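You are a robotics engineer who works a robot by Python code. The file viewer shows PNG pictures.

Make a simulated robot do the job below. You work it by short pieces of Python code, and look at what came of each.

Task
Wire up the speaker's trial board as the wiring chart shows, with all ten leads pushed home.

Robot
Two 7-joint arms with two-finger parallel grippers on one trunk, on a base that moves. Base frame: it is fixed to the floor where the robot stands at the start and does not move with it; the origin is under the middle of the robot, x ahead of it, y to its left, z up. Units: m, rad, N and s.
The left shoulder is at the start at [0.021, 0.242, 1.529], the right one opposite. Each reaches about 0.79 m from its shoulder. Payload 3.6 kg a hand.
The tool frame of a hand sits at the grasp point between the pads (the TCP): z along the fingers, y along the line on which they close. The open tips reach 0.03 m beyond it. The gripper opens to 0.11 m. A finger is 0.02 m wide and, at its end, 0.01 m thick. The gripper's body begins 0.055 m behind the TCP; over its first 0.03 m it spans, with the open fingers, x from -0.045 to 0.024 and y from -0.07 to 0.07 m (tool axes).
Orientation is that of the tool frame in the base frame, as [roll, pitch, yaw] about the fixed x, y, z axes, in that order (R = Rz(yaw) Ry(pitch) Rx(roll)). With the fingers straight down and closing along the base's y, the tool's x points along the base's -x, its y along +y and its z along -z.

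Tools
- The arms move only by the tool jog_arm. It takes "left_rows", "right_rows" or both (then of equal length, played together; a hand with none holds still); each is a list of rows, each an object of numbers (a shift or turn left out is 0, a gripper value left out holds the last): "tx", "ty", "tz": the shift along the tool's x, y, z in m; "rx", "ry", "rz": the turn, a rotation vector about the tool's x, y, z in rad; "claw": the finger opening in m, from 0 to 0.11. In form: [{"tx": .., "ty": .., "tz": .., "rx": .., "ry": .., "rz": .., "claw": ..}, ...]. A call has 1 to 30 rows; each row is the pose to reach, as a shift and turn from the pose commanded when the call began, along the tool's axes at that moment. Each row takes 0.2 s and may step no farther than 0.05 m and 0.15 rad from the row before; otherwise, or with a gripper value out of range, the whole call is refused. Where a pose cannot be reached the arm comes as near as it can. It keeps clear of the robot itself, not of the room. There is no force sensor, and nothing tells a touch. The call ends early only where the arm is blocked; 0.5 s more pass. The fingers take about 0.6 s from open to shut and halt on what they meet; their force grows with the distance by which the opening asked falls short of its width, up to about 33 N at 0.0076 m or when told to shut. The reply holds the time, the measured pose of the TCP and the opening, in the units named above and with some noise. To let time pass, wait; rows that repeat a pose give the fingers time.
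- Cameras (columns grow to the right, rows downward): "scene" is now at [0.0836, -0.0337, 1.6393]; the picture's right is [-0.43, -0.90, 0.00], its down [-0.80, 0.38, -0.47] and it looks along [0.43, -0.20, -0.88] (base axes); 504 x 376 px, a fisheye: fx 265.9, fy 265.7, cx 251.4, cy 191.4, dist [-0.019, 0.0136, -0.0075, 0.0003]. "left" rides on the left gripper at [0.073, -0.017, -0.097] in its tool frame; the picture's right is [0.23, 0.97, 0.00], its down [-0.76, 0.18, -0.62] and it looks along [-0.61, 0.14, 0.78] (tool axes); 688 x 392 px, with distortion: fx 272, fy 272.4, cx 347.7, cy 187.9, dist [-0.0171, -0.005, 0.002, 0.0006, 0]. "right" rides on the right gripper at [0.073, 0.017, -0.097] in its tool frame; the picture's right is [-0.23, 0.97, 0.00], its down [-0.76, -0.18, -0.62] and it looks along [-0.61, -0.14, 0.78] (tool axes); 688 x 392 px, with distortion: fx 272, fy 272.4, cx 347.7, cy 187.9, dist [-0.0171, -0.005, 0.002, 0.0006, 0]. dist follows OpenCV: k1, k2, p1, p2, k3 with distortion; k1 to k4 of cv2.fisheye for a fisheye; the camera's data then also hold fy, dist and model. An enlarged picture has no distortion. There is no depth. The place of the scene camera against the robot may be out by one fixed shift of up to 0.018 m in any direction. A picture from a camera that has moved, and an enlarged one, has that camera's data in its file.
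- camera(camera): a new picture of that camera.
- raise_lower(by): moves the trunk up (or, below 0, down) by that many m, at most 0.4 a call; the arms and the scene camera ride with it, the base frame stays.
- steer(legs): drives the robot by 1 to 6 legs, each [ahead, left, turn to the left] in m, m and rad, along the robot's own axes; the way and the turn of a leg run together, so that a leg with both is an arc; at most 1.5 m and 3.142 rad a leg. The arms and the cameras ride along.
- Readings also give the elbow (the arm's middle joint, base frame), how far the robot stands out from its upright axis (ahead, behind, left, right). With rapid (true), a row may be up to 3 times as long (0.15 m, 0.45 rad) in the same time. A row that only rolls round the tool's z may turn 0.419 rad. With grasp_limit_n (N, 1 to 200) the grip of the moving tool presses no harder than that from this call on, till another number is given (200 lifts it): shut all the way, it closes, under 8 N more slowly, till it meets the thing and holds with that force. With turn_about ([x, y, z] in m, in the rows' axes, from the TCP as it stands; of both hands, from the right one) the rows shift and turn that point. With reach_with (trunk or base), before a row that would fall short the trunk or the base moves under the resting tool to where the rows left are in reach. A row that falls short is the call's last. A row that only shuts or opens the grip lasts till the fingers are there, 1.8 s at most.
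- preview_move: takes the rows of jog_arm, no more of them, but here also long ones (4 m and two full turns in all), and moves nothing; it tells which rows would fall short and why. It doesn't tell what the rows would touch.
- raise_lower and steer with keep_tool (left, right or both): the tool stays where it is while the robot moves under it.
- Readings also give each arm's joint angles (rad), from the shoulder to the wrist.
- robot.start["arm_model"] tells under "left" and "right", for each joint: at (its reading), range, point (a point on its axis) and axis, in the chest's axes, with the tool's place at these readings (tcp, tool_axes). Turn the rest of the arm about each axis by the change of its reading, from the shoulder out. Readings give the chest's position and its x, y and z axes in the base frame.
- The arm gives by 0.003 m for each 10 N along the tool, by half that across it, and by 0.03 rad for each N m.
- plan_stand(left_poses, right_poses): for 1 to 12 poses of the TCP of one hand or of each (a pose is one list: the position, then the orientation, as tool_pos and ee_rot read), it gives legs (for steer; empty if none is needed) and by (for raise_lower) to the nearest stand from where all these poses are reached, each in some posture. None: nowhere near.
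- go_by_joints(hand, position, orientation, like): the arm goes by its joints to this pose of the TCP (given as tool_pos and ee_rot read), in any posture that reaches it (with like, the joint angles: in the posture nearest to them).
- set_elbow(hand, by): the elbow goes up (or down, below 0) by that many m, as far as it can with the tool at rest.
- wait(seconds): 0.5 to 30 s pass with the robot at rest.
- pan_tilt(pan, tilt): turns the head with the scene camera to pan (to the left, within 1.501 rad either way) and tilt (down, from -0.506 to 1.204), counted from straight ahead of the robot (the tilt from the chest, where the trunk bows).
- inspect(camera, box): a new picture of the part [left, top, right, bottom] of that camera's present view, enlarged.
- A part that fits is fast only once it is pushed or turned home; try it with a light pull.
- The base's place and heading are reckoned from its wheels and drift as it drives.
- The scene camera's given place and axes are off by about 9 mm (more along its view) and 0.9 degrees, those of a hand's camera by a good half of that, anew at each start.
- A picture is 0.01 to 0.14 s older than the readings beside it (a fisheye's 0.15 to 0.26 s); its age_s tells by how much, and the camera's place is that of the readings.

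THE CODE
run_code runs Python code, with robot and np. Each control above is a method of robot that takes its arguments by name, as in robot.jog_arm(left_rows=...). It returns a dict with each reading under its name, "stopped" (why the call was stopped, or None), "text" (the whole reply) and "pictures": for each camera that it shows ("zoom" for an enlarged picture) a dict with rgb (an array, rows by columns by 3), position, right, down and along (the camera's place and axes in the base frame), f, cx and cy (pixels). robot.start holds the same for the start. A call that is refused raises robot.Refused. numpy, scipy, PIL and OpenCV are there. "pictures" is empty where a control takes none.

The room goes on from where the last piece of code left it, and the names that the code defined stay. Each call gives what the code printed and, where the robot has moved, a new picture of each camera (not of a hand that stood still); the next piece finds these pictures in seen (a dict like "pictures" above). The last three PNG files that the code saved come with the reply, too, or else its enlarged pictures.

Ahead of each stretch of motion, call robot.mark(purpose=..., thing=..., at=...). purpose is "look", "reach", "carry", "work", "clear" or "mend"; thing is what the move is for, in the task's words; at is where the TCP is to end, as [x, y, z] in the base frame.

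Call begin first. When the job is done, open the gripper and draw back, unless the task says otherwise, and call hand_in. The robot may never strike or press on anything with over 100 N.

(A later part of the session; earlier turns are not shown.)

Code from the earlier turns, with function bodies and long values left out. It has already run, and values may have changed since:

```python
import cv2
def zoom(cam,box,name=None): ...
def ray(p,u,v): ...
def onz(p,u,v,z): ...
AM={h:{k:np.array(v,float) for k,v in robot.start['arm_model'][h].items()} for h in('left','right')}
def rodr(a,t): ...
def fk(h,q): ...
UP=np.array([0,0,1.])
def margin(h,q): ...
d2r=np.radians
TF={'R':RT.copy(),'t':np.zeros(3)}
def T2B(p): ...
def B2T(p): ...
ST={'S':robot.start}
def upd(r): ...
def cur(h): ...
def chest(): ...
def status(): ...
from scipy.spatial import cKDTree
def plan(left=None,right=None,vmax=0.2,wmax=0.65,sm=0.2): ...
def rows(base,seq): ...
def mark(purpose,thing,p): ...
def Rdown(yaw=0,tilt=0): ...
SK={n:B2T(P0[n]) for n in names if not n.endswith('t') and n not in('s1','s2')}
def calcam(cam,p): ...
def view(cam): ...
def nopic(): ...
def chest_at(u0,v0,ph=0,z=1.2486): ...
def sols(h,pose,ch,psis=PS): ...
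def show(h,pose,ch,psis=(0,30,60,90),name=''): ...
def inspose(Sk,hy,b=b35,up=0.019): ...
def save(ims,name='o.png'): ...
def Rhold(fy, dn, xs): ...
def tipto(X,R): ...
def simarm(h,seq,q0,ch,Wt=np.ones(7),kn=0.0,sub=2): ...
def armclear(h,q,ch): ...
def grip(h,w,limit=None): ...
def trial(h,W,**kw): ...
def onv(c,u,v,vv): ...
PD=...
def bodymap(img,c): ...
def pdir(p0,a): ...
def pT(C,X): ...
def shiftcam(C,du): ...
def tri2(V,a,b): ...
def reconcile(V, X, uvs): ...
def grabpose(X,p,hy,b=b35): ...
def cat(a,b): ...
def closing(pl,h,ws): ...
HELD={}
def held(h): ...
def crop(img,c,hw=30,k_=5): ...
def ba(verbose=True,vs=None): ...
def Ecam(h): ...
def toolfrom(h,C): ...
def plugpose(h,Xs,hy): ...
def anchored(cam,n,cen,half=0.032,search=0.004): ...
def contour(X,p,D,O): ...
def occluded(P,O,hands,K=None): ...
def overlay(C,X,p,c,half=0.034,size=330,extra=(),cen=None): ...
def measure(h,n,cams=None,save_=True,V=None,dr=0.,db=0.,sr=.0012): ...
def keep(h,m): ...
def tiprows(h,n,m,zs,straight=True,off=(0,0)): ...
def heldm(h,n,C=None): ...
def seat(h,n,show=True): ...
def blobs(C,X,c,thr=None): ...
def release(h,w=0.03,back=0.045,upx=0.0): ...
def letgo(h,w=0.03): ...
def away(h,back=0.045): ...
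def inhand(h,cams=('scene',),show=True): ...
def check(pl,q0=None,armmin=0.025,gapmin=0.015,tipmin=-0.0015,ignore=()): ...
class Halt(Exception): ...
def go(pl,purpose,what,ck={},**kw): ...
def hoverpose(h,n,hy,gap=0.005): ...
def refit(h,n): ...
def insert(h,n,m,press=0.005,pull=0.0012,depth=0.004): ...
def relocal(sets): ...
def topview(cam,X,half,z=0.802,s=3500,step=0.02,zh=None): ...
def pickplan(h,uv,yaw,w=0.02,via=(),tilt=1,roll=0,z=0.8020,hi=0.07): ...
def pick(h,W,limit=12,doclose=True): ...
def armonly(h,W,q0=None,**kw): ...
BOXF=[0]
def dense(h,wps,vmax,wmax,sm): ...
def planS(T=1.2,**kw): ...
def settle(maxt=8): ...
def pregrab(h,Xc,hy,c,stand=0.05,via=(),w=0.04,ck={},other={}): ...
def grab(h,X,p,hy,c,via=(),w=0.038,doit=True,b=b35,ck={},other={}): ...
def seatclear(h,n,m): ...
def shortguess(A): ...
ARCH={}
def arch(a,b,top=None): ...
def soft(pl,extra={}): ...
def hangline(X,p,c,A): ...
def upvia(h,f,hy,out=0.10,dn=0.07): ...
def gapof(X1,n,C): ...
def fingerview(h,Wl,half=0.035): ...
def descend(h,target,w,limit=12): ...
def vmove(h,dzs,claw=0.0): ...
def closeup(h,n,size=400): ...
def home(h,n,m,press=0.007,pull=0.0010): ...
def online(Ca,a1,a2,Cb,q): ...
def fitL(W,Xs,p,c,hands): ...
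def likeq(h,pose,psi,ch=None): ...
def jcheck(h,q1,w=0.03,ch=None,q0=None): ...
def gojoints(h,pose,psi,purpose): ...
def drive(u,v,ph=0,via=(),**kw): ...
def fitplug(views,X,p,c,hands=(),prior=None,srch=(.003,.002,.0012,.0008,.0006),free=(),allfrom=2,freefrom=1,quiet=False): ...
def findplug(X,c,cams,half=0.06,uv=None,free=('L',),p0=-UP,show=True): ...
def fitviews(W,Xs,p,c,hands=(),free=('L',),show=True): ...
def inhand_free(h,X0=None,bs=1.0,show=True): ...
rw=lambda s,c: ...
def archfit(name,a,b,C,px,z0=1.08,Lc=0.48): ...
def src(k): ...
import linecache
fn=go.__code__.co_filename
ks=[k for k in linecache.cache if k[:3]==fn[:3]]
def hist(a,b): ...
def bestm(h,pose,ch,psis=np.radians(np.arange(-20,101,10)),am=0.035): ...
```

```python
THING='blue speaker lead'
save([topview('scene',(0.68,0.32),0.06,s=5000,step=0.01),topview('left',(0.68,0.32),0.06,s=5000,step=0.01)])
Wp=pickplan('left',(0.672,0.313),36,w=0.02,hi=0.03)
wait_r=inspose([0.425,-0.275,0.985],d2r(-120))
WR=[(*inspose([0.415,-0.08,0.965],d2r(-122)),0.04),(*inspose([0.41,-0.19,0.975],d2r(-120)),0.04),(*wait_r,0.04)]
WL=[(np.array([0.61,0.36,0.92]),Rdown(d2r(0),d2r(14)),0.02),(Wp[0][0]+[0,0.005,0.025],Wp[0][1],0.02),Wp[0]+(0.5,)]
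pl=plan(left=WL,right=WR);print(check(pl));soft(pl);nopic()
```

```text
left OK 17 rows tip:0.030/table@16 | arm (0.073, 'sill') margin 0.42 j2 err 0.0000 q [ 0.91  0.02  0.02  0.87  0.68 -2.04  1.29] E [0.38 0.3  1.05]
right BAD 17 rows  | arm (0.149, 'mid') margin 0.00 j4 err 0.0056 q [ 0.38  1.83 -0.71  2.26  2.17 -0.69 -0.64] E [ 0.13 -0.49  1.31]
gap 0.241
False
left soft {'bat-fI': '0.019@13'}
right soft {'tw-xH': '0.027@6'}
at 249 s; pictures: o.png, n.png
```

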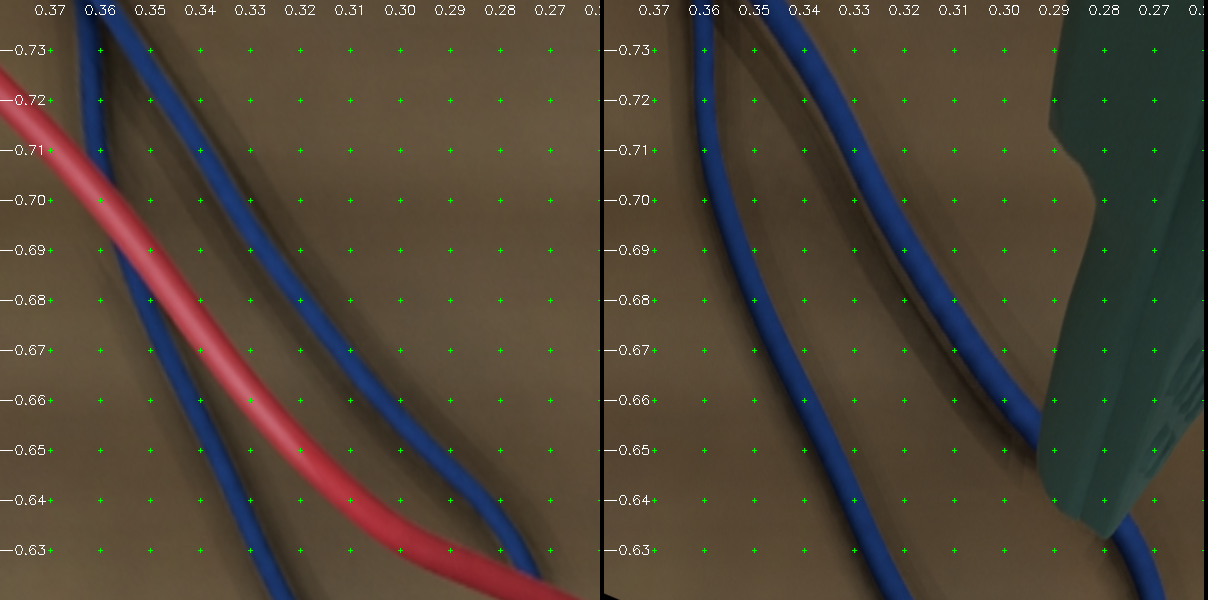

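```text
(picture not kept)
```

```python
Cs=calcam('scene',view('scene'));Cr=calcam('right',view('right'));Cl=calcam('left',view('left'))
def drawarch(C,names=None,k=1.6):
    im=cv2.resize(C['rgb'],None,fx=k,fy=k,interpolation=cv2.INTER_CUBIC)
    for n,A_ in ARCH.items():
        if names and n not in names: continue
        ok=(T2B(A_)-C['position'])@C['along']>0.02 if False else np.array([(T2B(a)-C['position'])@C['along']>0.02 for a in A_])
        if ok.any():
            for q in pT(C,A_[ok]):
                if np.all(np.abs(q)<3000): cv2.circle(im,tuple(int(x) for x in q*k),1,(255,255,255),-1)
    return im
save([drawarch(Cr)]);print(ARCH['bat-fI'][::4].round(3))
```

```text
[[0.647 0.167 0.921]
 [0.644 0.176 0.958]
 [0.632 0.199 0.988]
 [0.616 0.226 1.011]
 [0.597 0.25  1.035]
 [0.568 0.264 1.056]
 [0.532 0.261 1.068]
 [0.504 0.236 1.059]
 [0.485 0.215 1.033]
 [0.485 0.194 1.   ]
 [0.499 0.176 0.97 ]
 [0.507 0.164 0.933]
 [0.509 0.157 0.895]]
at 249 s; pictures: o.png
```

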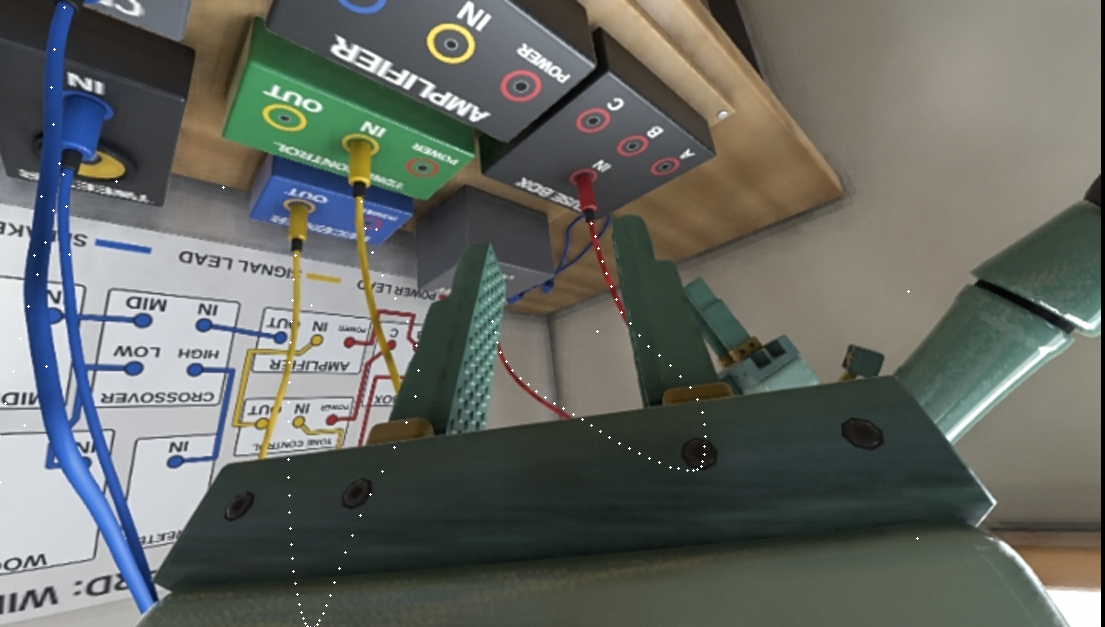

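```python
Z=zoom('scene',[290,135,370,250]);Cz=calcam('scene',Z);save([Z['rgb']],'a.png')
for q in[(55,50),(42,150),(38,300),(52,420),(90,500),(140,600)]:
    print(online(Cs,(319,155),(324,215),Cr,np.array(q)/1.6).round(3))
WR=[(*inspose([0.40,-0.05,0.955],d2r(-105)),0.04),(*inspose([0.392,-0.19,0.965],d2r(-97)),0.04),(*inspose([0.42,-0.295,0.985],d2r(-112)),0.04)]
pl=plan(right=WR);print(check(pl));soft(pl)
```

```text
[ 0.577 -0.119  0.844]
[ 0.646 -0.124  0.856]
[ 0.752 -0.124  0.906]
[ 0.78  -0.108  0.98 ]
[ 0.671 -0.081  1.033]
[ 0.591 -0.061  1.071]
right OK 14 rows  | arm (0.15, 'mid') margin 0.05 j4 err 0.0000 q [ 0.32  1.85 -0.67  2.16  2.43 -0.8  -0.96] E [ 0.14 -0.49  1.32]
gap 0.241
True
right soft {}
at 249 s; pictures: a.png
```

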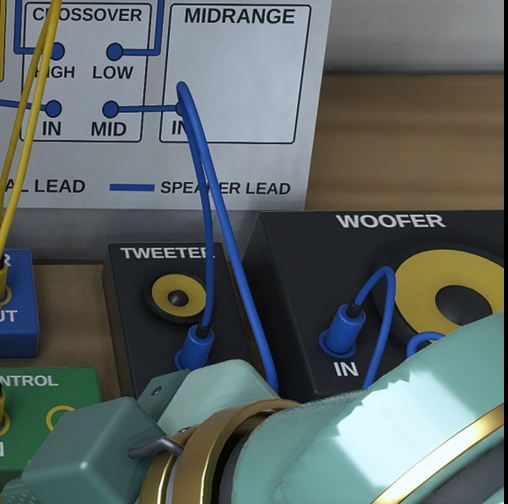

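```python
Wp=pickplan('left',(0.675,0.3155),32,w=0.02,hi=0.028)
WL=[(np.array([0.62,0.365,0.905]),Rdown(d2r(0),d2r(14)),0.02),(Wp[0][0]+[0,0.012,0.015],Wp[0][1],0.02),Wp[0]+(0.5,)]
pl=plan(left=WL,right=WR);soft(pl)
go(pl,'reach',THING);status()
save([fingerview('left',Wp[1]),view('right')['rgb']])
```

```text
left soft {'bat-fI': '0.031@13'}
right soft {}
left OK 16 rows tip:0.028/table@15 | arm (0.073, 'sill') margin 0.42 j2 err 0.0000 q [ 0.92  0.02  0.03  0.83  0.65 -2.01  1.19] E [0.38 0.3  1.05]
right OK 16 rows  | arm (0.149, 'mid') margin 0.05 j4 err 0.0000 q [ 0.33  1.85 -0.68  2.16  2.43 -0.8  -0.96] E [ 0.14 -0.49  1.32]
gap 0.241
left end err mm [ 1.   0.3 -2.6] deg [ 0.06  0.07 -0.05] w 0.0207
right end err mm [-1.3 -2.1  1.9] deg [-0.04 -0.11  0.01] w 0.0395
t 252.5 chest [0.1136 0.0559 1.2463] ypr [-0.3  5.7  0. ] out [0.652, 0.323, 0.32, 0.616]
left [0.6756 0.3155 0.8554] z [ 0.014  0.01  -1.   ] x [-0.848 -0.529 -0.017] w 0.0207 q [ 0.92  0.02  0.02  0.82  0.65 -1.99  1.19] E [0.383 0.304 1.055]
right [ 0.4146 -0.3072  1.0215] z [ 0.216  0.531 -0.819] x [-0.306 -0.76  -0.574] w 0.0395 q [ 0.35  1.85 -0.7   2.15  2.43 -0.8  -0.96] E [ 0.136 -0.49   1.314]
at 253 s; pictures: scene, right, left, o.png
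```

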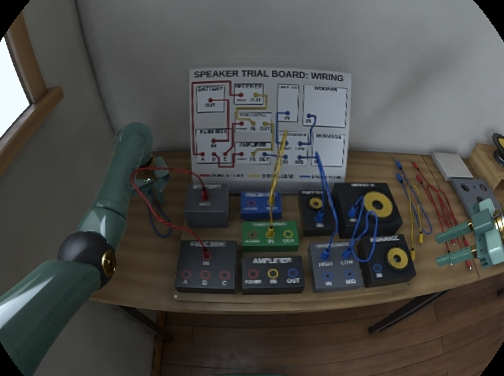

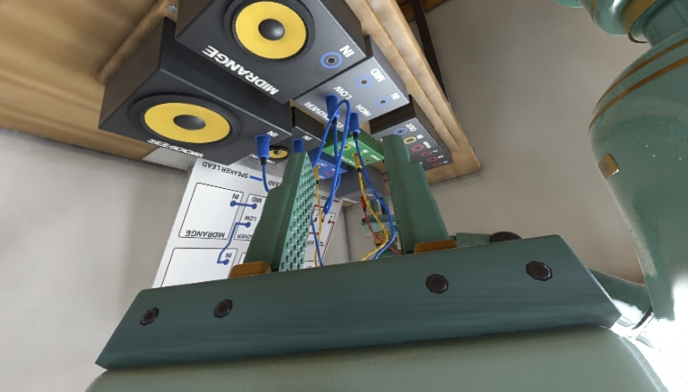

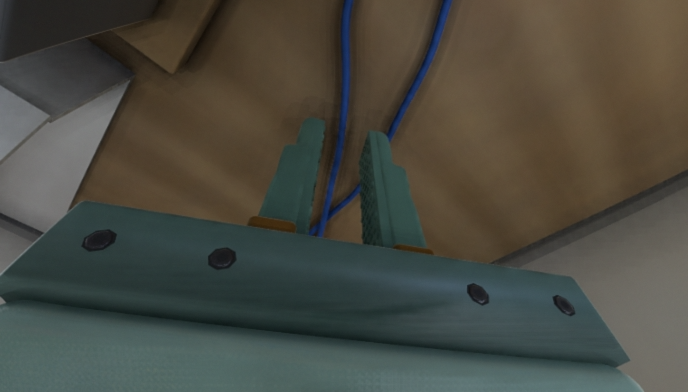

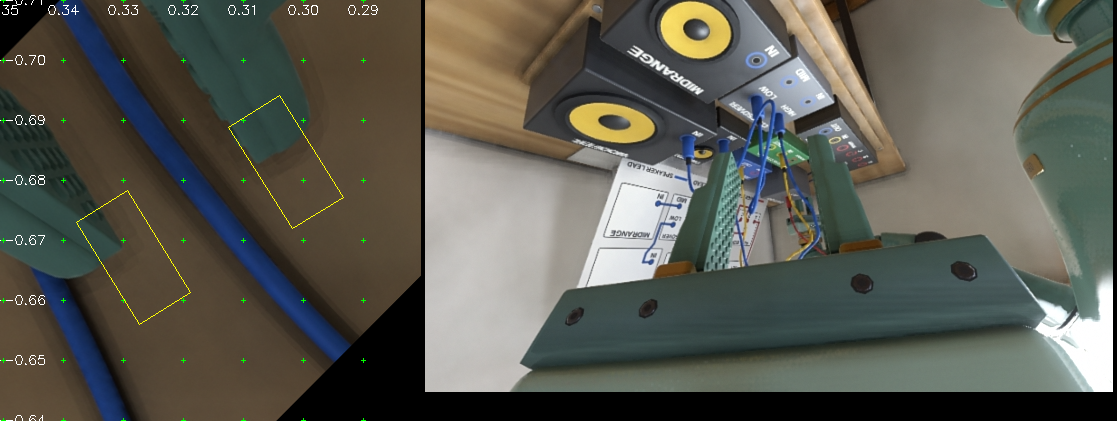

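```python
descend('left',(Wp[1][0]+[0,-0.001,0.0008],Wp[1][1]),0.018)
P,R=cur('left');opts=[]
for f2_,d2_,f3,d3,f4,v4,f5,p5,rl in[(-35,65,-10,30,0,0.31,-25,(0.62,0.21),0),(-25,65,0,35,0,0.30,-25,(0.62,0.20),0),(-35,65,-15,35,-12,0.29,-30,(0.62,0.19),0),(-35,65,-10,35,-5,0.30,-30,(0.62,0.19),15),(-35,65,-10,40,-5,0.30,-30,(0.62,0.19),25)]:
    Rr=lambda fy,dn,k=1:Rhold(d2r(fy),d2r(dn),-1)@rodr(UP,d2r(rl*k))
    W=[(P+[0.008,0.008,0.045],R,0,0.6),(*tipto([0.725,0.345,0.96],Rr(f2_,d2_,0.5)),0,0.7),(*tipto([0.735,0.335,1.15],Rr(f3,d3)),0,0.7),(*tipto([0.71,v4,1.40],Rr(f4,0)),0,0.8),(*tipto([*p5,1.53],Rr(f5,0)),0),(*tipto([0.47,0.0,1.54],Rr(-68,0,0.5)),0),(*tipto([0.445,-0.22,1.50],Rr(-85,0,0)),0),(*tipto([0.445,-0.25,1.36],Rr(-88,0,0)),0,0.7)]
    BOXF[0]=1.2;o=armonly('left',W,sm=0.08,wmax=0.74,vmax=0.245);BOXF[0]=0;print(f2_,d2_,f3,d3,f4,rl,o);opts.append(W)
nopic()
```

```text
left width 0.0035 t 255.3
-35 65 -10 30 0 0 (0.05, np.float64(0.000735572807487872), np.float64(3.7906634798994325e-16), array([0.4 , 0.16, 1.15]), 0.0379)
-25 65 0 35 0 0 (0.068, np.float64(0.000204958884959916), np.float64(4.0097887565296706e-16), array([0.4 , 0.16, 1.15]), 0.0562)
-35 65 -15 35 -12 0 (0.049, np.float64(0.00018721361962353855), np.float64(3.254115499517443e-16), array([0.4 , 0.16, 1.15]), 0.0377)
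-35 65 -10 35 -5 15 (0.055, np.float64(0.00017996689461152737), np.float64(3.7284793501982596e-16), array([0.4 , 0.16, 1.15]), 0.0449)
-35 65 -10 40 -5 25 (0.059, np.float64(0.0006833477853740999), np.float64(3.5869237567898346e-16), array([0.4 , 0.16, 1.15]), 0.0467)
at 255 s; pictures: scene, left, n.png
```

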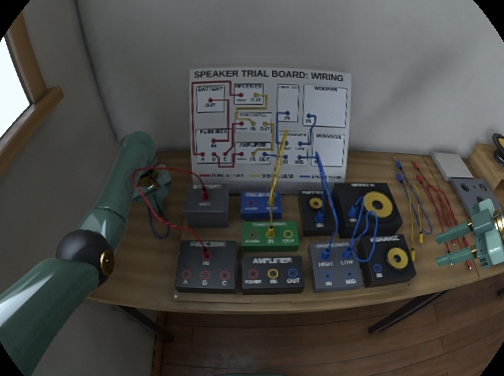

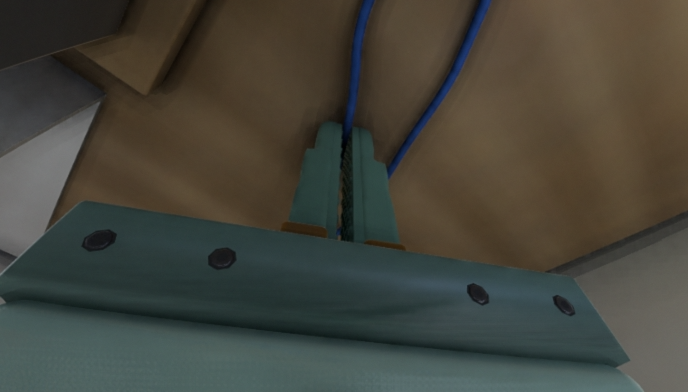

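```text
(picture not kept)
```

```python
def trace(pl,h,step=4):
    sm=simarm(h,pl[h],ST['S'][h+'_joint angles'],chest())
    for i in list(range(0,len(sm),step))+[len(sm)-1]: print(i,(pl[h][i][0]+pl[h][i][1][:,2]*0.028).round(2),sm[i][0].round(2),'E',sm[i][1].round(2),'m%.2f'%margin(h,sm[i][0]).min())
pl=planS(left=opts[1],wmax=0.74,vmax=0.245);check(pl);soft(pl);trace(pl,'left',3)
```

```text
left OK 47 rows tip:0.002/table@0 finger:0.024/table@0 body:0.032/bat@0 cam:0.037/bat@0 | arm (0.068, 'sill') margin 0.00 j2 err 0.0000 q [ 1.24 -0.39 -0.75  1.59  1.28 -1.05  1.81] E [0.4  0.16 1.15]
gap 0.187
left soft {'bat-fI': '0.021@5'}
0 [0.67 0.31 0.8 ] [ 0.93  0.03 -0.01  0.73  0.62 -1.88  1.14] E [0.38 0.31 1.05] m0.43
3 [0.68 0.32 0.82] [ 0.93  0.03  0.03  0.79  0.65 -1.96  1.18] E [0.38 0.31 1.06] m0.43
6 [0.69 0.32 0.87] [ 0.93  0.02  0.13  0.95  0.7  -2.09  1.3 ] E [0.38 0.31 1.06] m0.42
9 [0.71 0.34 0.92] [ 0.93  0.    0.26  1.12  0.73 -2.13  1.46] E [0.38 0.3  1.05] m0.40
12 [0.72 0.34 0.98] [ 0.92 -0.05  0.34  1.34  0.73 -2.13  1.62] E [0.38 0.29 1.05] m0.35
15 [0.73 0.34 1.06] [ 0.91 -0.12  0.35  1.59  0.67 -2.09  1.77] E [0.38 0.27 1.05] m0.28
18 [0.73 0.33 1.15] [ 0.94 -0.17  0.3   1.78  0.57 -2.    1.87] E [0.38 0.25 1.06] m0.23
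21 [0.72 0.32 1.26] [ 1.03 -0.18  0.23  1.91  0.5  -1.9   1.91] E [0.4  0.25 1.08] m0.22
24 [0.7  0.29 1.38] [ 1.19 -0.21  0.19  1.96  0.55 -1.89  1.92] E [0.42 0.24 1.13] m0.19
27 [0.65 0.22 1.48] [ 1.45 -0.35  0.27  1.95  0.78 -2.17  1.99] E [0.43 0.2  1.21] m0.05
30 [0.57 0.12 1.53] [ 1.6  -0.39  0.22  1.92  1.32 -2.49  2.41] E [0.43 0.18 1.25] m0.01
33 [0.49 0.   1.53] [ 1.57 -0.39 -0.01  1.88  1.48 -2.19  2.46] E [0.42 0.18 1.25] m0.01
36 [ 0.46 -0.13  1.51] [ 1.54 -0.4  -0.32  1.71  1.39 -1.63  2.24] E [0.42 0.17 1.23] m0.01
39 [ 0.45 -0.22  1.45] [ 1.47 -0.4  -0.59  1.57  1.33 -1.22  2.02] E [0.41 0.16 1.21] m0.01
42 [ 0.45 -0.24  1.39] [ 1.31 -0.4  -0.71  1.58  1.29 -1.09  1.87] E [0.4  0.16 1.17] m0.00
45 [ 0.45 -0.25  1.36] [ 1.24 -0.39 -0.75  1.59  1.28 -1.05  1.81] E [0.4  0.16 1.15] m0.01
46 [ 0.45 -0.25  1.36] [ 1.24 -0.39 -0.75  1.59  1.28 -1.05  1.81] E [0.4  0.16 1.15] m0.01
at 255 s; pictures: none, as the robot has not moved
```

```python
W=opts[1][:3]+[(*tipto([0.715,0.31,1.38],Rhold(d2r(0),0,-1)),0,0.8),(*tipto([0.68,0.28,1.53],Rhold(d2r(-8),0,-1)),0,0.8)]
pl=planS(left=W,wmax=0.74,vmax=0.245);soft(pl);go(pl,'carry',THING,dict(armmin=0.04));status()
save([zoom('scene',[50,0,250,260])['rgb']])
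```

```text
left soft {'bat-fI': '0.021@5'}
left OK 33 rows tip:0.002/table@0 finger:0.024/table@0 body:0.032/bat@0 cam:0.037/bat@0 | arm (0.068, 'sill') margin 0.20 j2 err 0.0000 q [ 1.6  -0.2   0.24  1.72  0.61 -2.    1.97] E [0.44 0.24 1.25]
gap 0.466
left end err mm [-2.2  0.8  0.1] deg [ 0.12  0.05 -0.21] w 0.0035
t 262.9 chest [0.1133 0.0568 1.245 ] ypr [-0.3  5.7 -0. ] out [0.604, 0.323, 0.317, 0.616]
left [0.65   0.2847 1.5301] z [ 0.99  -0.143 -0.001] x [-0.143 -0.99  -0.002] w 0.0035 q [ 1.59 -0.15  0.2   1.72  0.67 -2.01  2.03] E [0.443 0.254 1.248]
right [ 0.4143 -0.3069  1.0215] z [ 0.215  0.531 -0.82 ] x [-0.306 -0.761 -0.573] w 0.0395 q [ 0.35  1.86 -0.7   2.16  2.43 -0.81 -0.96] E [ 0.136 -0.49   1.314]
at 263 s; pictures: scene, left, o.png
```

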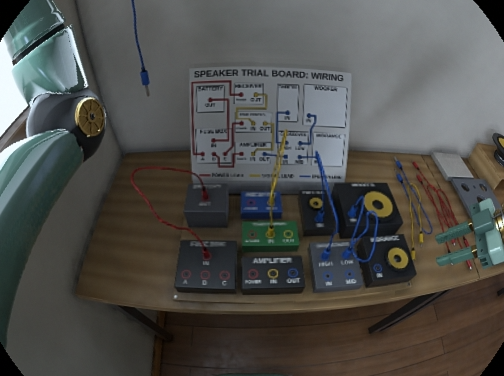

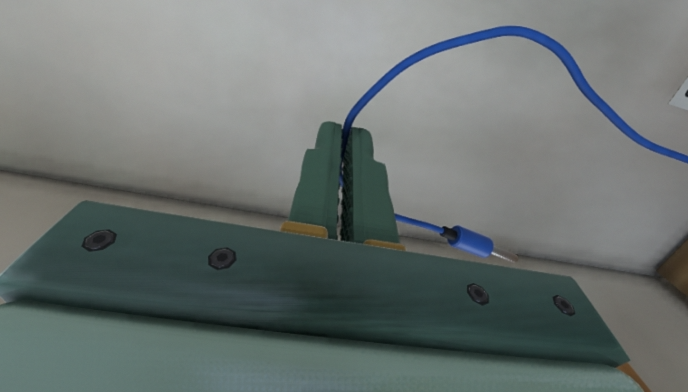

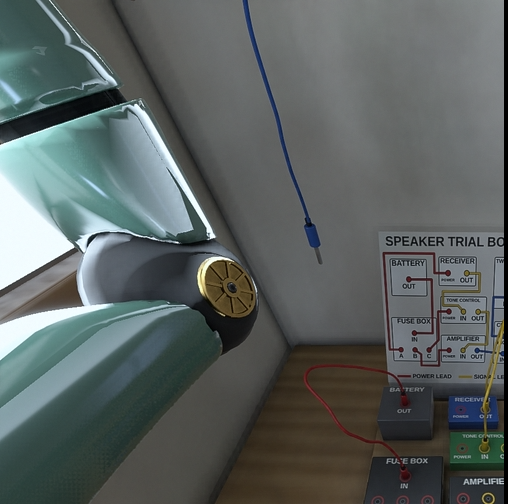

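```python
Cs=calcam('scene',view('scene'));O=B2T(Cs['position']);d=TF['R'].T@ray(Cs,148,95);print('pin tip',O+d*(0.68-O[0])/d[0])
W=[(*tipto([0.57,0.13,1.535],Rhold(d2r(-40),0,-1)),0),(*tipto([0.46,-0.03,1.53],Rhold(d2r(-70),0,-1)),0),(*tipto([0.44,-0.21,1.48],Rhold(d2r(-85),0,-1)),0),(*tipto([0.445,-0.245,1.36],Rhold(d2r(-88),0,-1)),0,0.7)]
pl=planS(left=W,wmax=0.74,vmax=0.22);check(pl);soft(pl);trace(pl,'left',4)
print(robot.preview_move(left_rows=rows(cur('left'),pl['left'][:30]))['text'])
```

```text
pin tip [0.68   0.2552 1.149 ]
left OK 24 rows  | arm (0.133, 'sill') margin 0.00 j2 err 0.0000 q [ 1.22 -0.4  -0.73  1.6   1.28 -1.08  1.81] E [0.4  0.16 1.14]
gap 0.190
left soft {}
0 [0.68 0.28 1.53] [ 1.59 -0.16  0.2   1.72  0.67 -2.01  2.03] E [0.44 0.25 1.25] m0.24
4 [0.64 0.22 1.53] [ 1.62 -0.3   0.27  1.81  0.85 -2.22  2.08] E [0.44 0.21 1.26] m0.10
8 [0.54 0.08 1.53] [ 1.6  -0.4   0.15  1.92  1.41 -2.44  2.48] E [0.42 0.18 1.25] m0.00
12 [ 0.46 -0.08  1.51] [ 1.52 -0.4  -0.22  1.82  1.41 -1.85  2.34] E [0.42 0.17 1.23] m0.00
16 [ 0.44 -0.2   1.45] [ 1.42 -0.4  -0.57  1.63  1.32 -1.28  2.03] E [0.41 0.16 1.2 ] m0.00
20 [ 0.44 -0.24  1.37] [ 1.25 -0.4  -0.71  1.6   1.28 -1.1   1.84] E [0.4  0.16 1.15] m0.00
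23 [ 0.44 -0.24  1.36] [ 1.22 -0.4  -0.73  1.6   1.28 -1.08  1.81] E [0.4  0.16 1.14] m0.00
every row is in reach
at 266 s; pictures: scene
```

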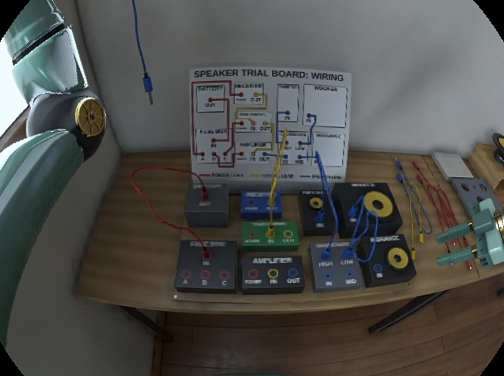

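```python
W=[(*tipto([0.57,0.13,1.54],Rhold(d2r(-40),0,-1)),0),(*tipto([0.47,-0.03,1.54],Rhold(d2r(-70),0,-1)),0),(*tipto([0.455,-0.21,1.49],Rhold(d2r(-85),0,-1)),0),(*tipto([0.46,-0.24,1.355],Rhold(d2r(-88),0,-1)),0,0.7)]
pl=planS(left=W,wmax=0.74,vmax=0.22);go(pl,'carry',THING,dict(armmin=0.04));upd(robot.wait(seconds=2.0));status();nopic()
```

```text
left OK 25 rows  | arm (0.133, 'sill') margin 0.00 j2 err 0.0000 q [ 1.21 -0.39 -0.7   1.57  1.32 -1.09  1.74] E [0.39 0.16 1.14]
gap 0.194
left end err mm [ 1.7 -1.  -0.3] deg [ 0.07 -0.11  0.2 ] w 0.0035
t 273.1 chest [0.1137 0.0575 1.2454] ypr [-0.3  5.8  0. ] out [0.436, 0.323, 0.306, 0.616]
left [ 0.4607 -0.2129  1.3547] z [ 0.038 -0.999 -0.001] x [-0.999 -0.038  0.   ] w 0.0035 q [ 1.39 -0.23 -0.9   1.57  1.36 -0.82  1.83] E [0.426 0.205 1.178]
right [ 0.4148 -0.3075  1.0214] z [ 0.213  0.532 -0.82 ] x [-0.306 -0.761 -0.573] w 0.0395 q [ 0.35  1.86 -0.7   2.16  2.44 -0.81 -0.96] E [ 0.136 -0.49   1.314]
at 273 s; pictures: scene, left, n.png
```

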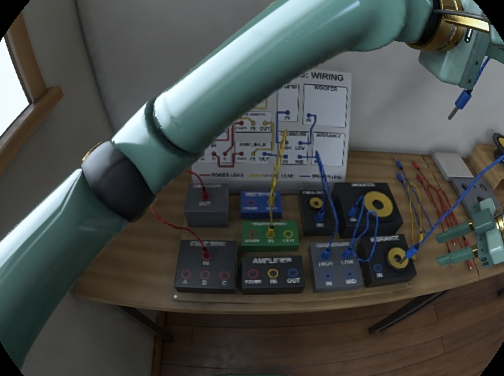

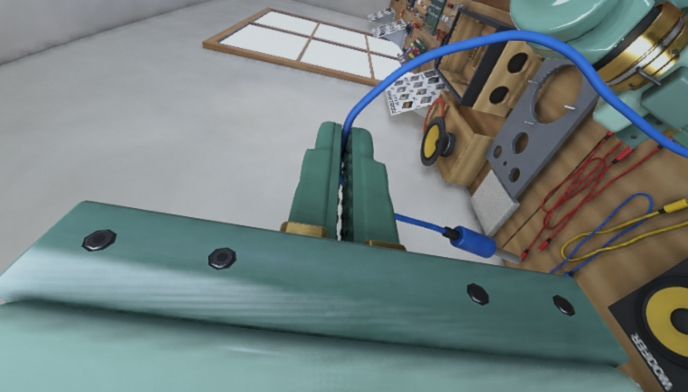

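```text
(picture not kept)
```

```python
Cs=calcam('scene',view('scene'));Cr=calcam('right',view('right'));X=B2T(onz(Cs,411,253,1.015));print(X)
save([Cr['rgb']],'z1.png')
try: f1=findplug(X,'b',['scene','right'],half=0.06)
except Halt as e: print(e)
```

```text
[ 0.4133 -0.2099  1.0149]
plug not found [[array([212.7129, 220.7179])], [array([141.7267,  86.1554])]]
at 274 s; pictures: z1.png, o.png
```

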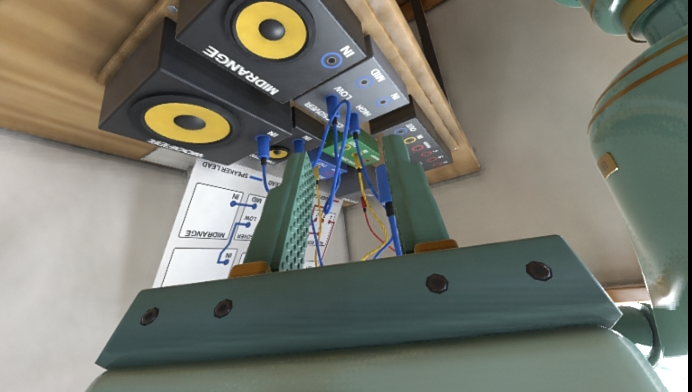

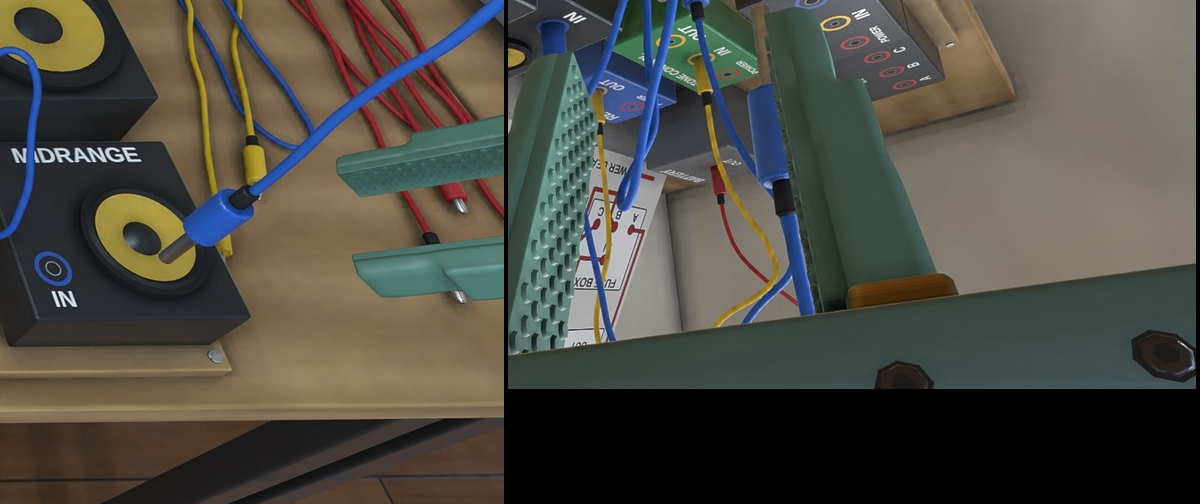

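```python
Xc,e=tri2(ST['V'],(219,217),(268,135));print(Xc,e)
g=grabpose(Xc-UP*0.0145,-UP,d2r(-125));print(g[0],cur('right')[0])
pregrab('right',Xc,d2r(-125),'b',stand=0.045)
f1=findplug(Xc,'b',['scene','right'],half=0.04)
```

```text
[ 0.4248 -0.2305  0.9968] 0.0005161097620981199
[ 0.4186 -0.2394  1.0179] [ 0.4148 -0.3075  1.0214]
right OK 7 rows  | arm (0.285, 'midc') margin 0.11 j4 err 0.0000 q [ 0.27  2.05 -0.67  2.4   2.22 -0.44 -0.68] E [ 0.13 -0.47  1.37]
gap 0.168
right end err mm [ 0.3  2.6 -0.7] deg [-0.19 -0.19 -0.15] w 0.0395
{'L': 28.02}
plug [ 0.4233 -0.2331  0.9837] [-0.01   0.05  -0.999] [85, 85] 0.66 ray gap 1.2 mm
at 276 s; pictures: scene, right, o.png
```

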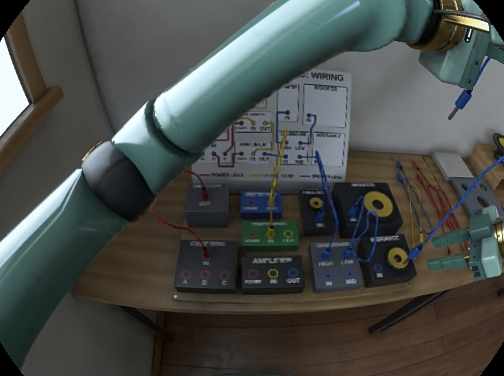

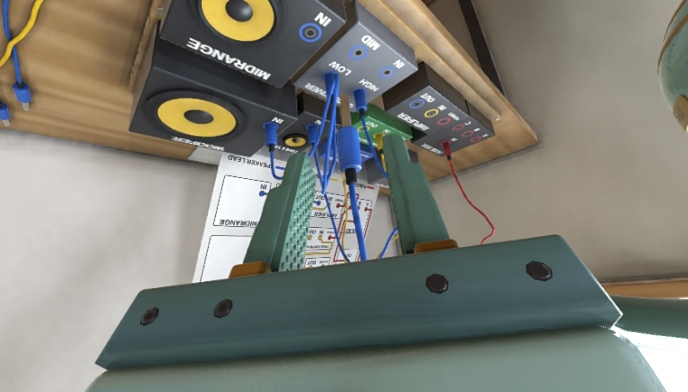

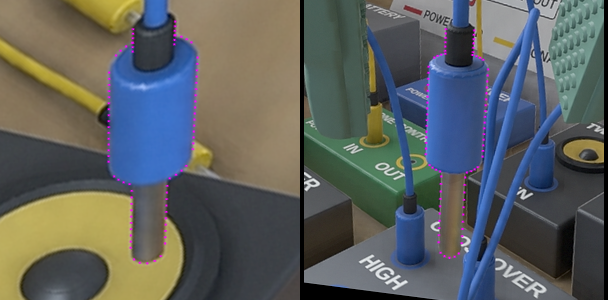

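```python
Za=zoom('scene',[310,185,410,295]);Zb=zoom('right',[250,30,420,215]);save([Za['rgb'],Zb['rgb']])
g=grabpose(*f1,d2r(-125))
for hy in(-135,-150):
    hv=inspose(SK['xM']+[0,0,0.035],d2r(hy))
    pl=plan(right=[(*g,0.03),(hv[0]+[-0.02,-0.02,0.04],hv[1],0.014),(*hv,0.014),(hv[0]-[0,0,0.04],hv[1],0.014)]);check(pl);soft(pl);trace(pl,'right',3)
```

```text
right OK 10 rows tip:0.000/xo@9 finger:0.017/xo@9 body:0.038/midc@9 | arm (0.136, 'midc') margin 0.00 j1 err 0.0013 q [-1.15  2.56  0.14  2.19  2.42  0.66 -1.  ] E [ 0.39 -0.35  1.3 ]
gap 0.073
right soft {'woo-xL': '0.001@7'}
0 [ 0.41 -0.25  1.02] [ 0.25  2.04 -0.65  2.41  2.17 -0.42 -0.63] E [ 0.14 -0.47  1.37] m0.10
3 [ 0.43 -0.21  0.97] [-0.44  2.27 -0.24  2.4   2.23  0.12 -0.78] E [ 0.26 -0.43  1.4 ] m0.11
6 [ 0.46 -0.16  0.88] [-1.03  2.56  0.08  2.27  2.43  0.63 -0.98] E [ 0.38 -0.36  1.33] m0.01
9 [ 0.46 -0.16  0.85] [-1.15  2.56  0.14  2.19  2.42  0.66 -1.  ] E [ 0.39 -0.35  1.3 ] m0.00
9 [ 0.46 -0.16  0.85] [-1.15  2.56  0.14  2.19  2.42  0.66 -1.  ] E [ 0.39 -0.35  1.3 ] m0.00
right BAD 11 rows tip:0.000/xo@10 finger:0.017/xo@10 | arm (0.155, 'mid') margin 0.00 j2 err 0.0138 q [-1.15  2.56  0.18  2.28  2.64  0.87 -1.08] E [ 0.39 -0.35  1.3 ]
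gap 0.072
right soft {'woo-xL': '0.004@9'}
0 [ 0.41 -0.25  1.02] [ 0.25  2.04 -0.65  2.41  2.17 -0.42 -0.63] E [ 0.14 -0.47  1.37] m0.10
3 [ 0.43 -0.22  0.98] [-0.37  2.25 -0.28  2.42  2.46  0.11 -0.97] E [ 0.24 -0.43  1.4 ] m0.09
6 [ 0.45 -0.17  0.91] [-0.93  2.54  0.06  2.43  2.63  0.81 -1.06] E [ 0.37 -0.36  1.35] m0.02
9 [ 0.46 -0.16  0.85] [-1.15  2.56  0.18  2.28  2.64  0.87 -1.08] E [ 0.39 -0.35  1.3 ] m0.00
10 [ 0.46 -0.16  0.85] [-1.15  2.56  0.18  2.28  2.64  0.87 -1.08] E [ 0.39 -0.35  1.3 ] m0.00
at 276 s; pictures: o.png
```

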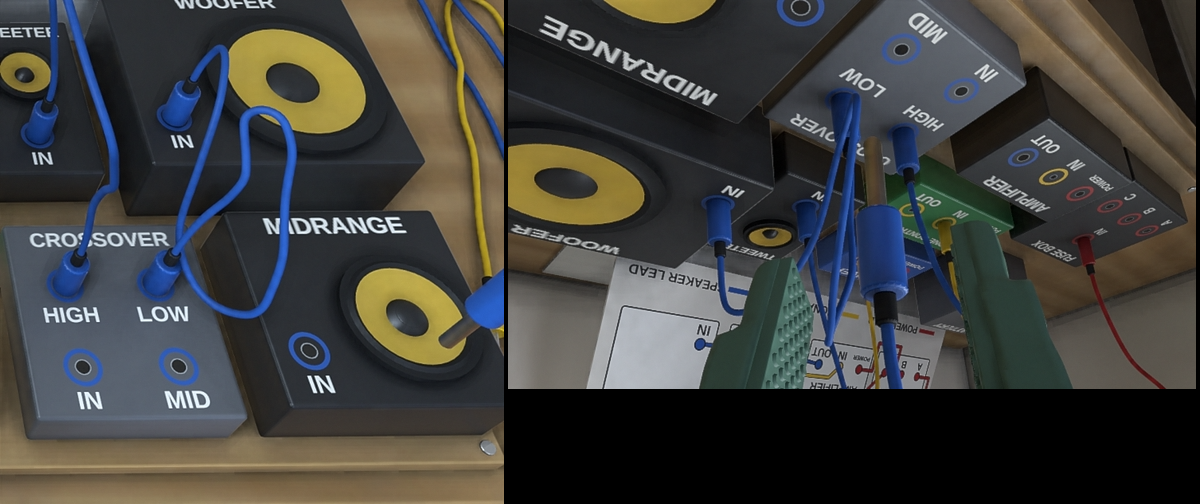

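```python
V2=[calcam('scene',Za),calcam('right',Zb)];print(Za['rgb'].shape,Zb['rgb'].shape)
lb,e=tri2(V2,(245,315),(343,93));print(lb,e);la,e=tri2(V2,(262,110),(322,343));print(la,e)
show('right',cur('right'),chest(),(0,15,30,45,60))
for psi in(10,30):
    q0=likeq('right',cur('right'),psi)
    for hy in(-125,-140):
        hv=inspose(SK['xM']+[0,0,0.035],d2r(hy))
        pl=plan(right=[(*g,0.03),(hv[0]+[-0.02,-0.02,0.04],hv[1],0.014),(*hv,0.014),(hv[0]-[0,0,0.04],hv[1],0.014)]);check(pl,q0={'right':q0})
```

```text
(504, 504, 3) (389, 688, 3)
[ 0.4715 -0.1874  0.8784] 0.0006256602308267414
[ 0.5221 -0.1716  0.9908] 0.0009352277946348952
 right
   psi  30 m 0.10 [-0.02  0.61  0.56  2.41 -2.71  2.43  1.69] E [ 0.12 -0.38  1.  ]
   psi  30 m 0.10 [-0.02  0.61  0.56  2.41  2.3  -2.43  0.42] E [ 0.12 -0.38  1.  ]
   psi  45 m 0.10 [-0.19  0.81  0.55  2.41 -2.37  2.02  1.99] E [ 0.1  -0.42  1.04]
   psi  45 m 0.10 [-0.19  0.81  0.55  2.41  2.12 -2.02  0.2 ] E [ 0.1  -0.42  1.04]
   psi  60 m 0.02 [ 2.75  2.13 -2.54  2.41 -2.13  1.68  2.18] E [ 0.08 -0.46  1.1 ]
   psi  60 m 0.02 [ 2.75  2.13 -2.54  2.41  2.03 -1.68  0.05] E [ 0.08 -0.46  1.1 ]
   psi  60 m 0.10 [-0.39  1.01  0.6   2.41 -2.13  1.68  2.18] E [ 0.08 -0.46  1.1 ]
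   psi  60 m 0.10 [-0.39  1.01  0.6   2.41  2.03 -1.68  0.05] E [ 0.08 -0.46  1.1 ]
Traceback (most recent call last):
  File "code55", line 10, in check
    sm=simarm(h,seq,(q0 or {}).get(h,ST['S'][h+'_joint angles']),ch);ac=[armclear(h,s[0],ch) for s in sm];arm[h]=ac;mg=np.array([margin(h,s[0]) for s in sm]);am=min(a[:2] for a in ac);err=max(s[2] for s in sm)
  File "code24", line 9, in simarm
    p,R,J,P=jac(h,q);e=np.r_[p1-p,Rot.from_matrix(R1@R.T).as_rotvec()];w=Wt.copy()
            ~~~^^^^^
  File "code24", line 3, in jac
    p,R,P,A=fk(h,q);return p,R,np.r_[np.cross(A,p-P).T,A.T],P
            ~~^^^^^
  File "code9", line 12, in fk
    Ri=rodr(m['axis'][i],q[i]-m['at'][i]);t=t+R@(p-Ri@p);R=R@Ri
                         ~^^^
IndexError: too many indices for array: array is 0-dimensional, but 1 were indexed
at 276 s; pictures: none, as the robot has not moved
```

```python
ARCH['woo-xL']=np.r_[np.linspace([0.6,-0.187,0.91],[0.58,-0.18,0.97],6),np.linspace([0.58,-0.18,0.97],[0.50,-0.175,0.89],10),np.linspace([0.50,-0.175,0.89],lb,4),np.linspace(lb,[0.48,-0.195,0.93],6),np.linspace([0.48,-0.195,0.93],la,7),np.linspace([0.505,-0.16,0.88],la,8)]
for psi in(45,65,85):
    q0=likeq('right',cur('right'),psi);print(psi,q0.round(2),(chest()[0]+chest()[1]@fk('right',q0)[2][3]).round(2))
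    for hy in(-125,-145):
        hv=inspose(SK['xM']+[0,0,0.035],d2r(hy))
        pl=plan(right=[(*g,0.03),(hv[0]+[-0.02,-0.02,0.04],hv[1],0.014),(*hv,0.014),(hv[0]-[0,0,0.04],hv[1],0.014)]);check(pl,q0={'right':q0});soft(pl)
```

```text
45 [-0.19  0.81  0.55  2.41  2.12 -2.02  0.2 ] [ 0.1  -0.42  1.04]
right OK 10 rows tip:0.000/xo@9 finger:0.017/xo@9 body:0.039/midc@9 | arm (0.129, 'midc') margin 0.10 j4 err 0.0000 q [-0.06  0.3   0.06  2.13  1.37 -1.86 -0.18] E [ 0.11 -0.28  0.95]
gap 0.167
right soft {'woo-xL': '0.005@8'}
right OK 11 rows tip:0.000/xo@10 finger:0.017/xo@10 body:0.039/midc@10 | arm (0.143, 'midc') margin 0.07 j4 err 0.0000 q [-0.15  0.25  0.02  2.24  1.05 -1.7   0.08] E [ 0.08 -0.26  0.94]
gap 0.167
right soft {'woo-xL': '0.008@8'}
65 [-0.48  1.07  0.64  2.41  2.01 -1.57  0.01] [ 0.08 -0.47  1.12]
right OK 10 rows tip:0.000/xo@9 finger:0.017/xo@9 body:0.039/midc@9 | arm (0.129, 'midc') margin 0.10 j4 err 0.0000 q [ 0.01  0.8  -0.3   2.13  1.32 -1.32 -0.04] E [ 0.14 -0.4   1.02]
gap 0.167
right soft {'woo-xL': '0.005@8'}
right OK 11 rows tip:0.000/xo@10 finger:0.017/xo@10 body:0.039/midc@10 | arm (0.143, 'midc') margin 0.07 j4 err 0.0000 q [-0.07  0.73 -0.3   2.24  0.98 -1.33  0.4 ] E [ 0.12 -0.39  1.  ]
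gap 0.167
right soft {'woo-xL': '0.008@8'}
85 [ 2.03  1.85 -2.07  2.41  1.96 -1.15 -0.15] [ 0.08 -0.49  1.21]
right OK 10 rows tip:0.000/xo@9 finger:0.017/xo@9 body:0.039/midc@9 | arm (0.129, 'midc') margin 0.10 j4 err 0.0000 q [ 1.52  1.15 -2.21  2.13  0.83 -0.45  0.58] E [ 0.28 -0.46  1.2 ]
gap 0.167
right soft {'woo-xL': '0.005@8'}
right OK 11 rows tip:0.000/xo@10 finger:0.017/xo@10 body:0.039/midc@10 | arm (0.143, 'midc') margin 0.07 j4 err 0.0000 q [ 1.47  1.11 -2.22  2.24  0.43 -0.77  1.4 ] E [ 0.28 -0.45  1.19]
gap 0.167
right soft {'woo-xL': '0.008@8'}
at 276 s; pictures: none, as the robot has not moved
```

```python
mark('reach',THING,g[0]);r=upd(robot.set_elbow(hand='right',by=-0.25));status()
f1=findplug(f1[0]+UP*0.014,'b',['scene','right'],half=0.04,show=False)
Xs2,e=tri2([calcam('scene',view('scene')),calcam('left',view('left'))],(463,100),(472,241));P,R=cur('left');OFF=R.T@(Xs2-P-R[:,2]*0.028);print('short',Xs2,e,OFF)
grab('right',*f1,d2r(-125),'b');Xt,pt=inhand_free('right');print(HELD['right'])
```

```text
t 278.8 chest [0.1117 0.0552 1.2485] ypr [-0.3  5.6  0. ] out [0.435, 0.323, 0.305, 0.615]
left [ 0.4608 -0.2128  1.3544] z [ 0.038 -0.999 -0.001] x [-0.999 -0.038  0.   ] w 0.0035 q [ 1.37 -0.22 -0.9   1.57  1.36 -0.81  1.82] E [0.422 0.204 1.176]
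right [ 0.3969 -0.2692  1.0392] z [ 0.333  0.466 -0.82 ] x [-0.47  -0.672 -0.573] w 0.0395 q [ 2.38  1.93 -2.36  2.4   1.95 -1.31 -0.09] E [ 0.074 -0.483  1.174]
{'L': 29.19}
plug [ 0.4231 -0.2361  0.9817] [ 0.013 -0.001 -1.   ] [85, 82] 0.95 ray gap 0.6 mm
short [ 0.5064 -0.2298  1.2597] 0.00048312809969557107 [-0.0449  0.0947 -0.0091]
right OK 9 rows  | arm (0.276, 'midc') margin 0.00 j3 err 0.0000 q [ 2.43  1.77 -2.56  2.38  1.78 -1.07 -0.05] E [ 0.11 -0.5   1.2 ]
gap 0.164
right end err mm [ 0.3 -2.  -0.2] deg [ 0.11  0.23 -0.14] w 0.0136
{'L': 27.9, 'Lp': 29.41}
in hand [ 0.0108 -0.      0.034 ] [ 0.57  -0.004  0.822] [54] 0.61 tip corner above shoulder 3.7 mm
{'X': array([0.0108, 0.    , 0.0357]), 'p': array([0.5736, 0.    , 0.8192]), 'c': 'b'}
at 282 s; pictures: scene, right, o.png
```

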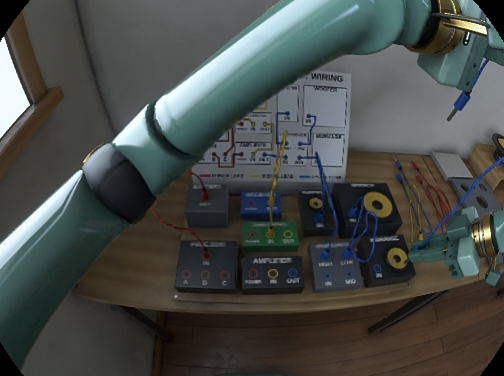

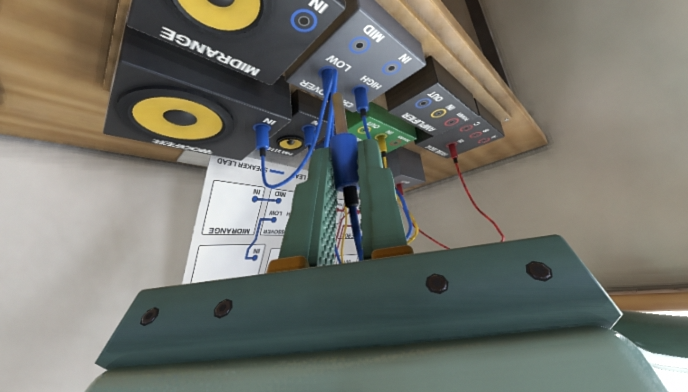

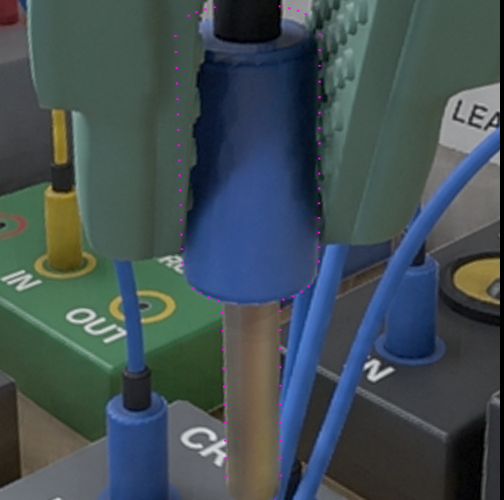

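```python
HELD['right'].update(X=np.array([0.0108,0,0.0344]),p=pt);PD['b'].update(L=0.028,Lp=0.030)
def softarm(pl):
    ch=chest()
    for h,seq in pl.items():
        sm=simarm(h,seq,ST['S'][h+'_joint angles'],ch);ac=[armclear(h,s[0],ch) for s in sm];o={}
        for n,P in ARCH.items():
            T=cKDTree(P);d=min(((T.query(a[2])[0]-a[3]).min(),i) for i,a in enumerate(ac))
            if d[0]<0.04:o[n]='%.3f@%d'%d
        print(h,'arm soft',o)
hv=hoverpose('right','xM',d2r(-142))
pl=plan(left=[(*tipto([0.455,-0.165,1.215],Rhold(d2r(-88),d2r(8),-1)),0)],right=[(hv[0]+[-0.025,-0.012,0.04],hv[1],0),(hv[0]+[-0.003,0,0.012],hv[1],0),(*hv,0,0.5)],vmax=0.15)
check(pl);soft(pl);softarm(pl);trace(pl,'right',2)
print(robot.preview_move(left_rows=rows(cur('left'),pl['left']),right_rows=rows(cur('right'),pl['right']))['text'])
```

```text
left OK 10 rows  | arm (0.129, 'sill') margin 0.17 j2 err 0.0000 q [ 1.12  0.07 -1.02  1.88  1.37 -0.85  1.77] E [0.41 0.3  1.1 ]
right OK 10 rows tip:0.022/plug_xL@9 finger:0.039/plug_xL@9 | arm (0.176, 'midc') margin 0.07 j3 err 0.0000 q [ 1.7   1.14 -2.34  2.31  0.59 -0.72  1.27] E [ 0.28 -0.46  1.23]
gap 0.117
left soft {}
right soft {'woo-xL': '0.015@9'}
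left arm soft {}
right arm soft {}
0 [ 0.43 -0.23  0.99] [ 2.19  1.72 -2.35  2.38  1.78 -0.99 -0.08] E [ 0.12 -0.5   1.21] m0.14
2 [ 0.43 -0.22  0.98] [ 2.16  1.65 -2.43  2.41  1.56 -0.87  0.13] E [ 0.14 -0.5   1.22] m0.10
4 [ 0.44 -0.18  0.94] [ 2.    1.37 -2.49  2.44  0.92 -0.71  0.85] E [ 0.21 -0.49  1.25] m0.07
6 [ 0.45 -0.16  0.9 ] [ 1.76  1.18 -2.37  2.36  0.64 -0.74  1.23] E [ 0.27 -0.47  1.24] m0.16
8 [ 0.46 -0.16  0.89] [ 1.7   1.14 -2.34  2.31  0.59 -0.73  1.27] E [ 0.28 -0.46  1.23] m0.20
9 [ 0.46 -0.16  0.89] [ 1.7   1.14 -2.34  2.31  0.59 -0.72  1.27] E [ 0.28 -0.46  1.23] m0.21
every row is in reach
at 282 s; pictures: scene
```

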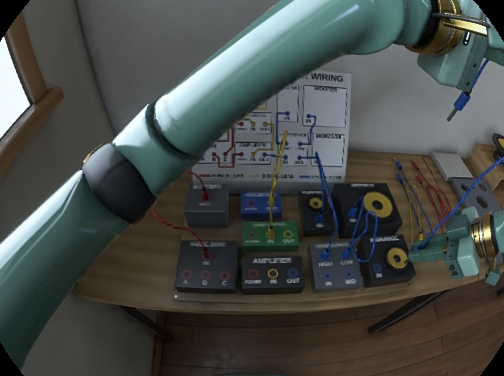

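```python
go(pl,'carry',THING+' to CROSSOVER MID',dict(armmin=0.04));status()
m=measure('right','xM',['right','scene']);seatclear('right','xM',m)
```

```text
left OK 10 rows  | arm (0.129, 'sill') margin 0.17 j2 err 0.0000 q [ 1.12  0.07 -1.02  1.88  1.37 -0.85  1.77] E [0.41 0.3  1.1 ]
right OK 10 rows tip:0.022/plug_xL@9 finger:0.039/plug_xL@9 | arm (0.176, 'midc') margin 0.07 j3 err 0.0000 q [ 1.7   1.14 -2.34  2.31  0.59 -0.72  1.27] E [ 0.28 -0.46  1.23]
gap 0.117
left end err mm [ 1.6 -0.9 -0.7] deg [-0.3  -0.35 -0.03] w 0.0035
right end err mm [0.6 2.6 1.2] deg [ 0.11 -0.11  0.09] w 0.0136
t 283.8 chest [0.1122 0.0567 1.2469] ypr [-0.3  5.7  0. ] out [0.424, 0.323, 0.31, 0.593]
left [ 0.4557 -0.1382  1.2182] z [ 0.035 -0.99  -0.134] x [-0.999 -0.034 -0.006] w 0.0035 q [ 1.12  0.07 -1.02  1.88  1.37 -0.84  1.76] E [0.408 0.296 1.092]
right [ 0.4496 -0.1641  0.9147] z [ 0.447  0.357 -0.82 ] x [-0.646 -0.506 -0.572] w 0.0136 q [ 1.49  1.2  -2.09  2.32  0.7  -0.79  1.14] E [ 0.265 -0.465  1.206]
right ring 0.97 shift mm [ 0.2 -0.8 -0.1]; scene ring 0.79 shift mm [-0.6 -0.9  0. ]; 
 hand only tip [-1.02  2.27  6.9 ] | all tip [-0.58  2.62  6.9 ] shoulder [-1.    2.27 36.9 ] p [ 0.014  0.012 -1.   ] [45, 28] 0.84 inhand [0.0108 0.0001 0.0344] b 33.6
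at home: {'tip': (0.0051, 'xo'), 'finger': (0.0155, 'mid'), 'body': (0.0434, 'midc'), 'cam': (0.0798, 'mid'), 'wrist': (0.1006, 'midc')}
at 284 s; pictures: scene, right, left, o.png
```

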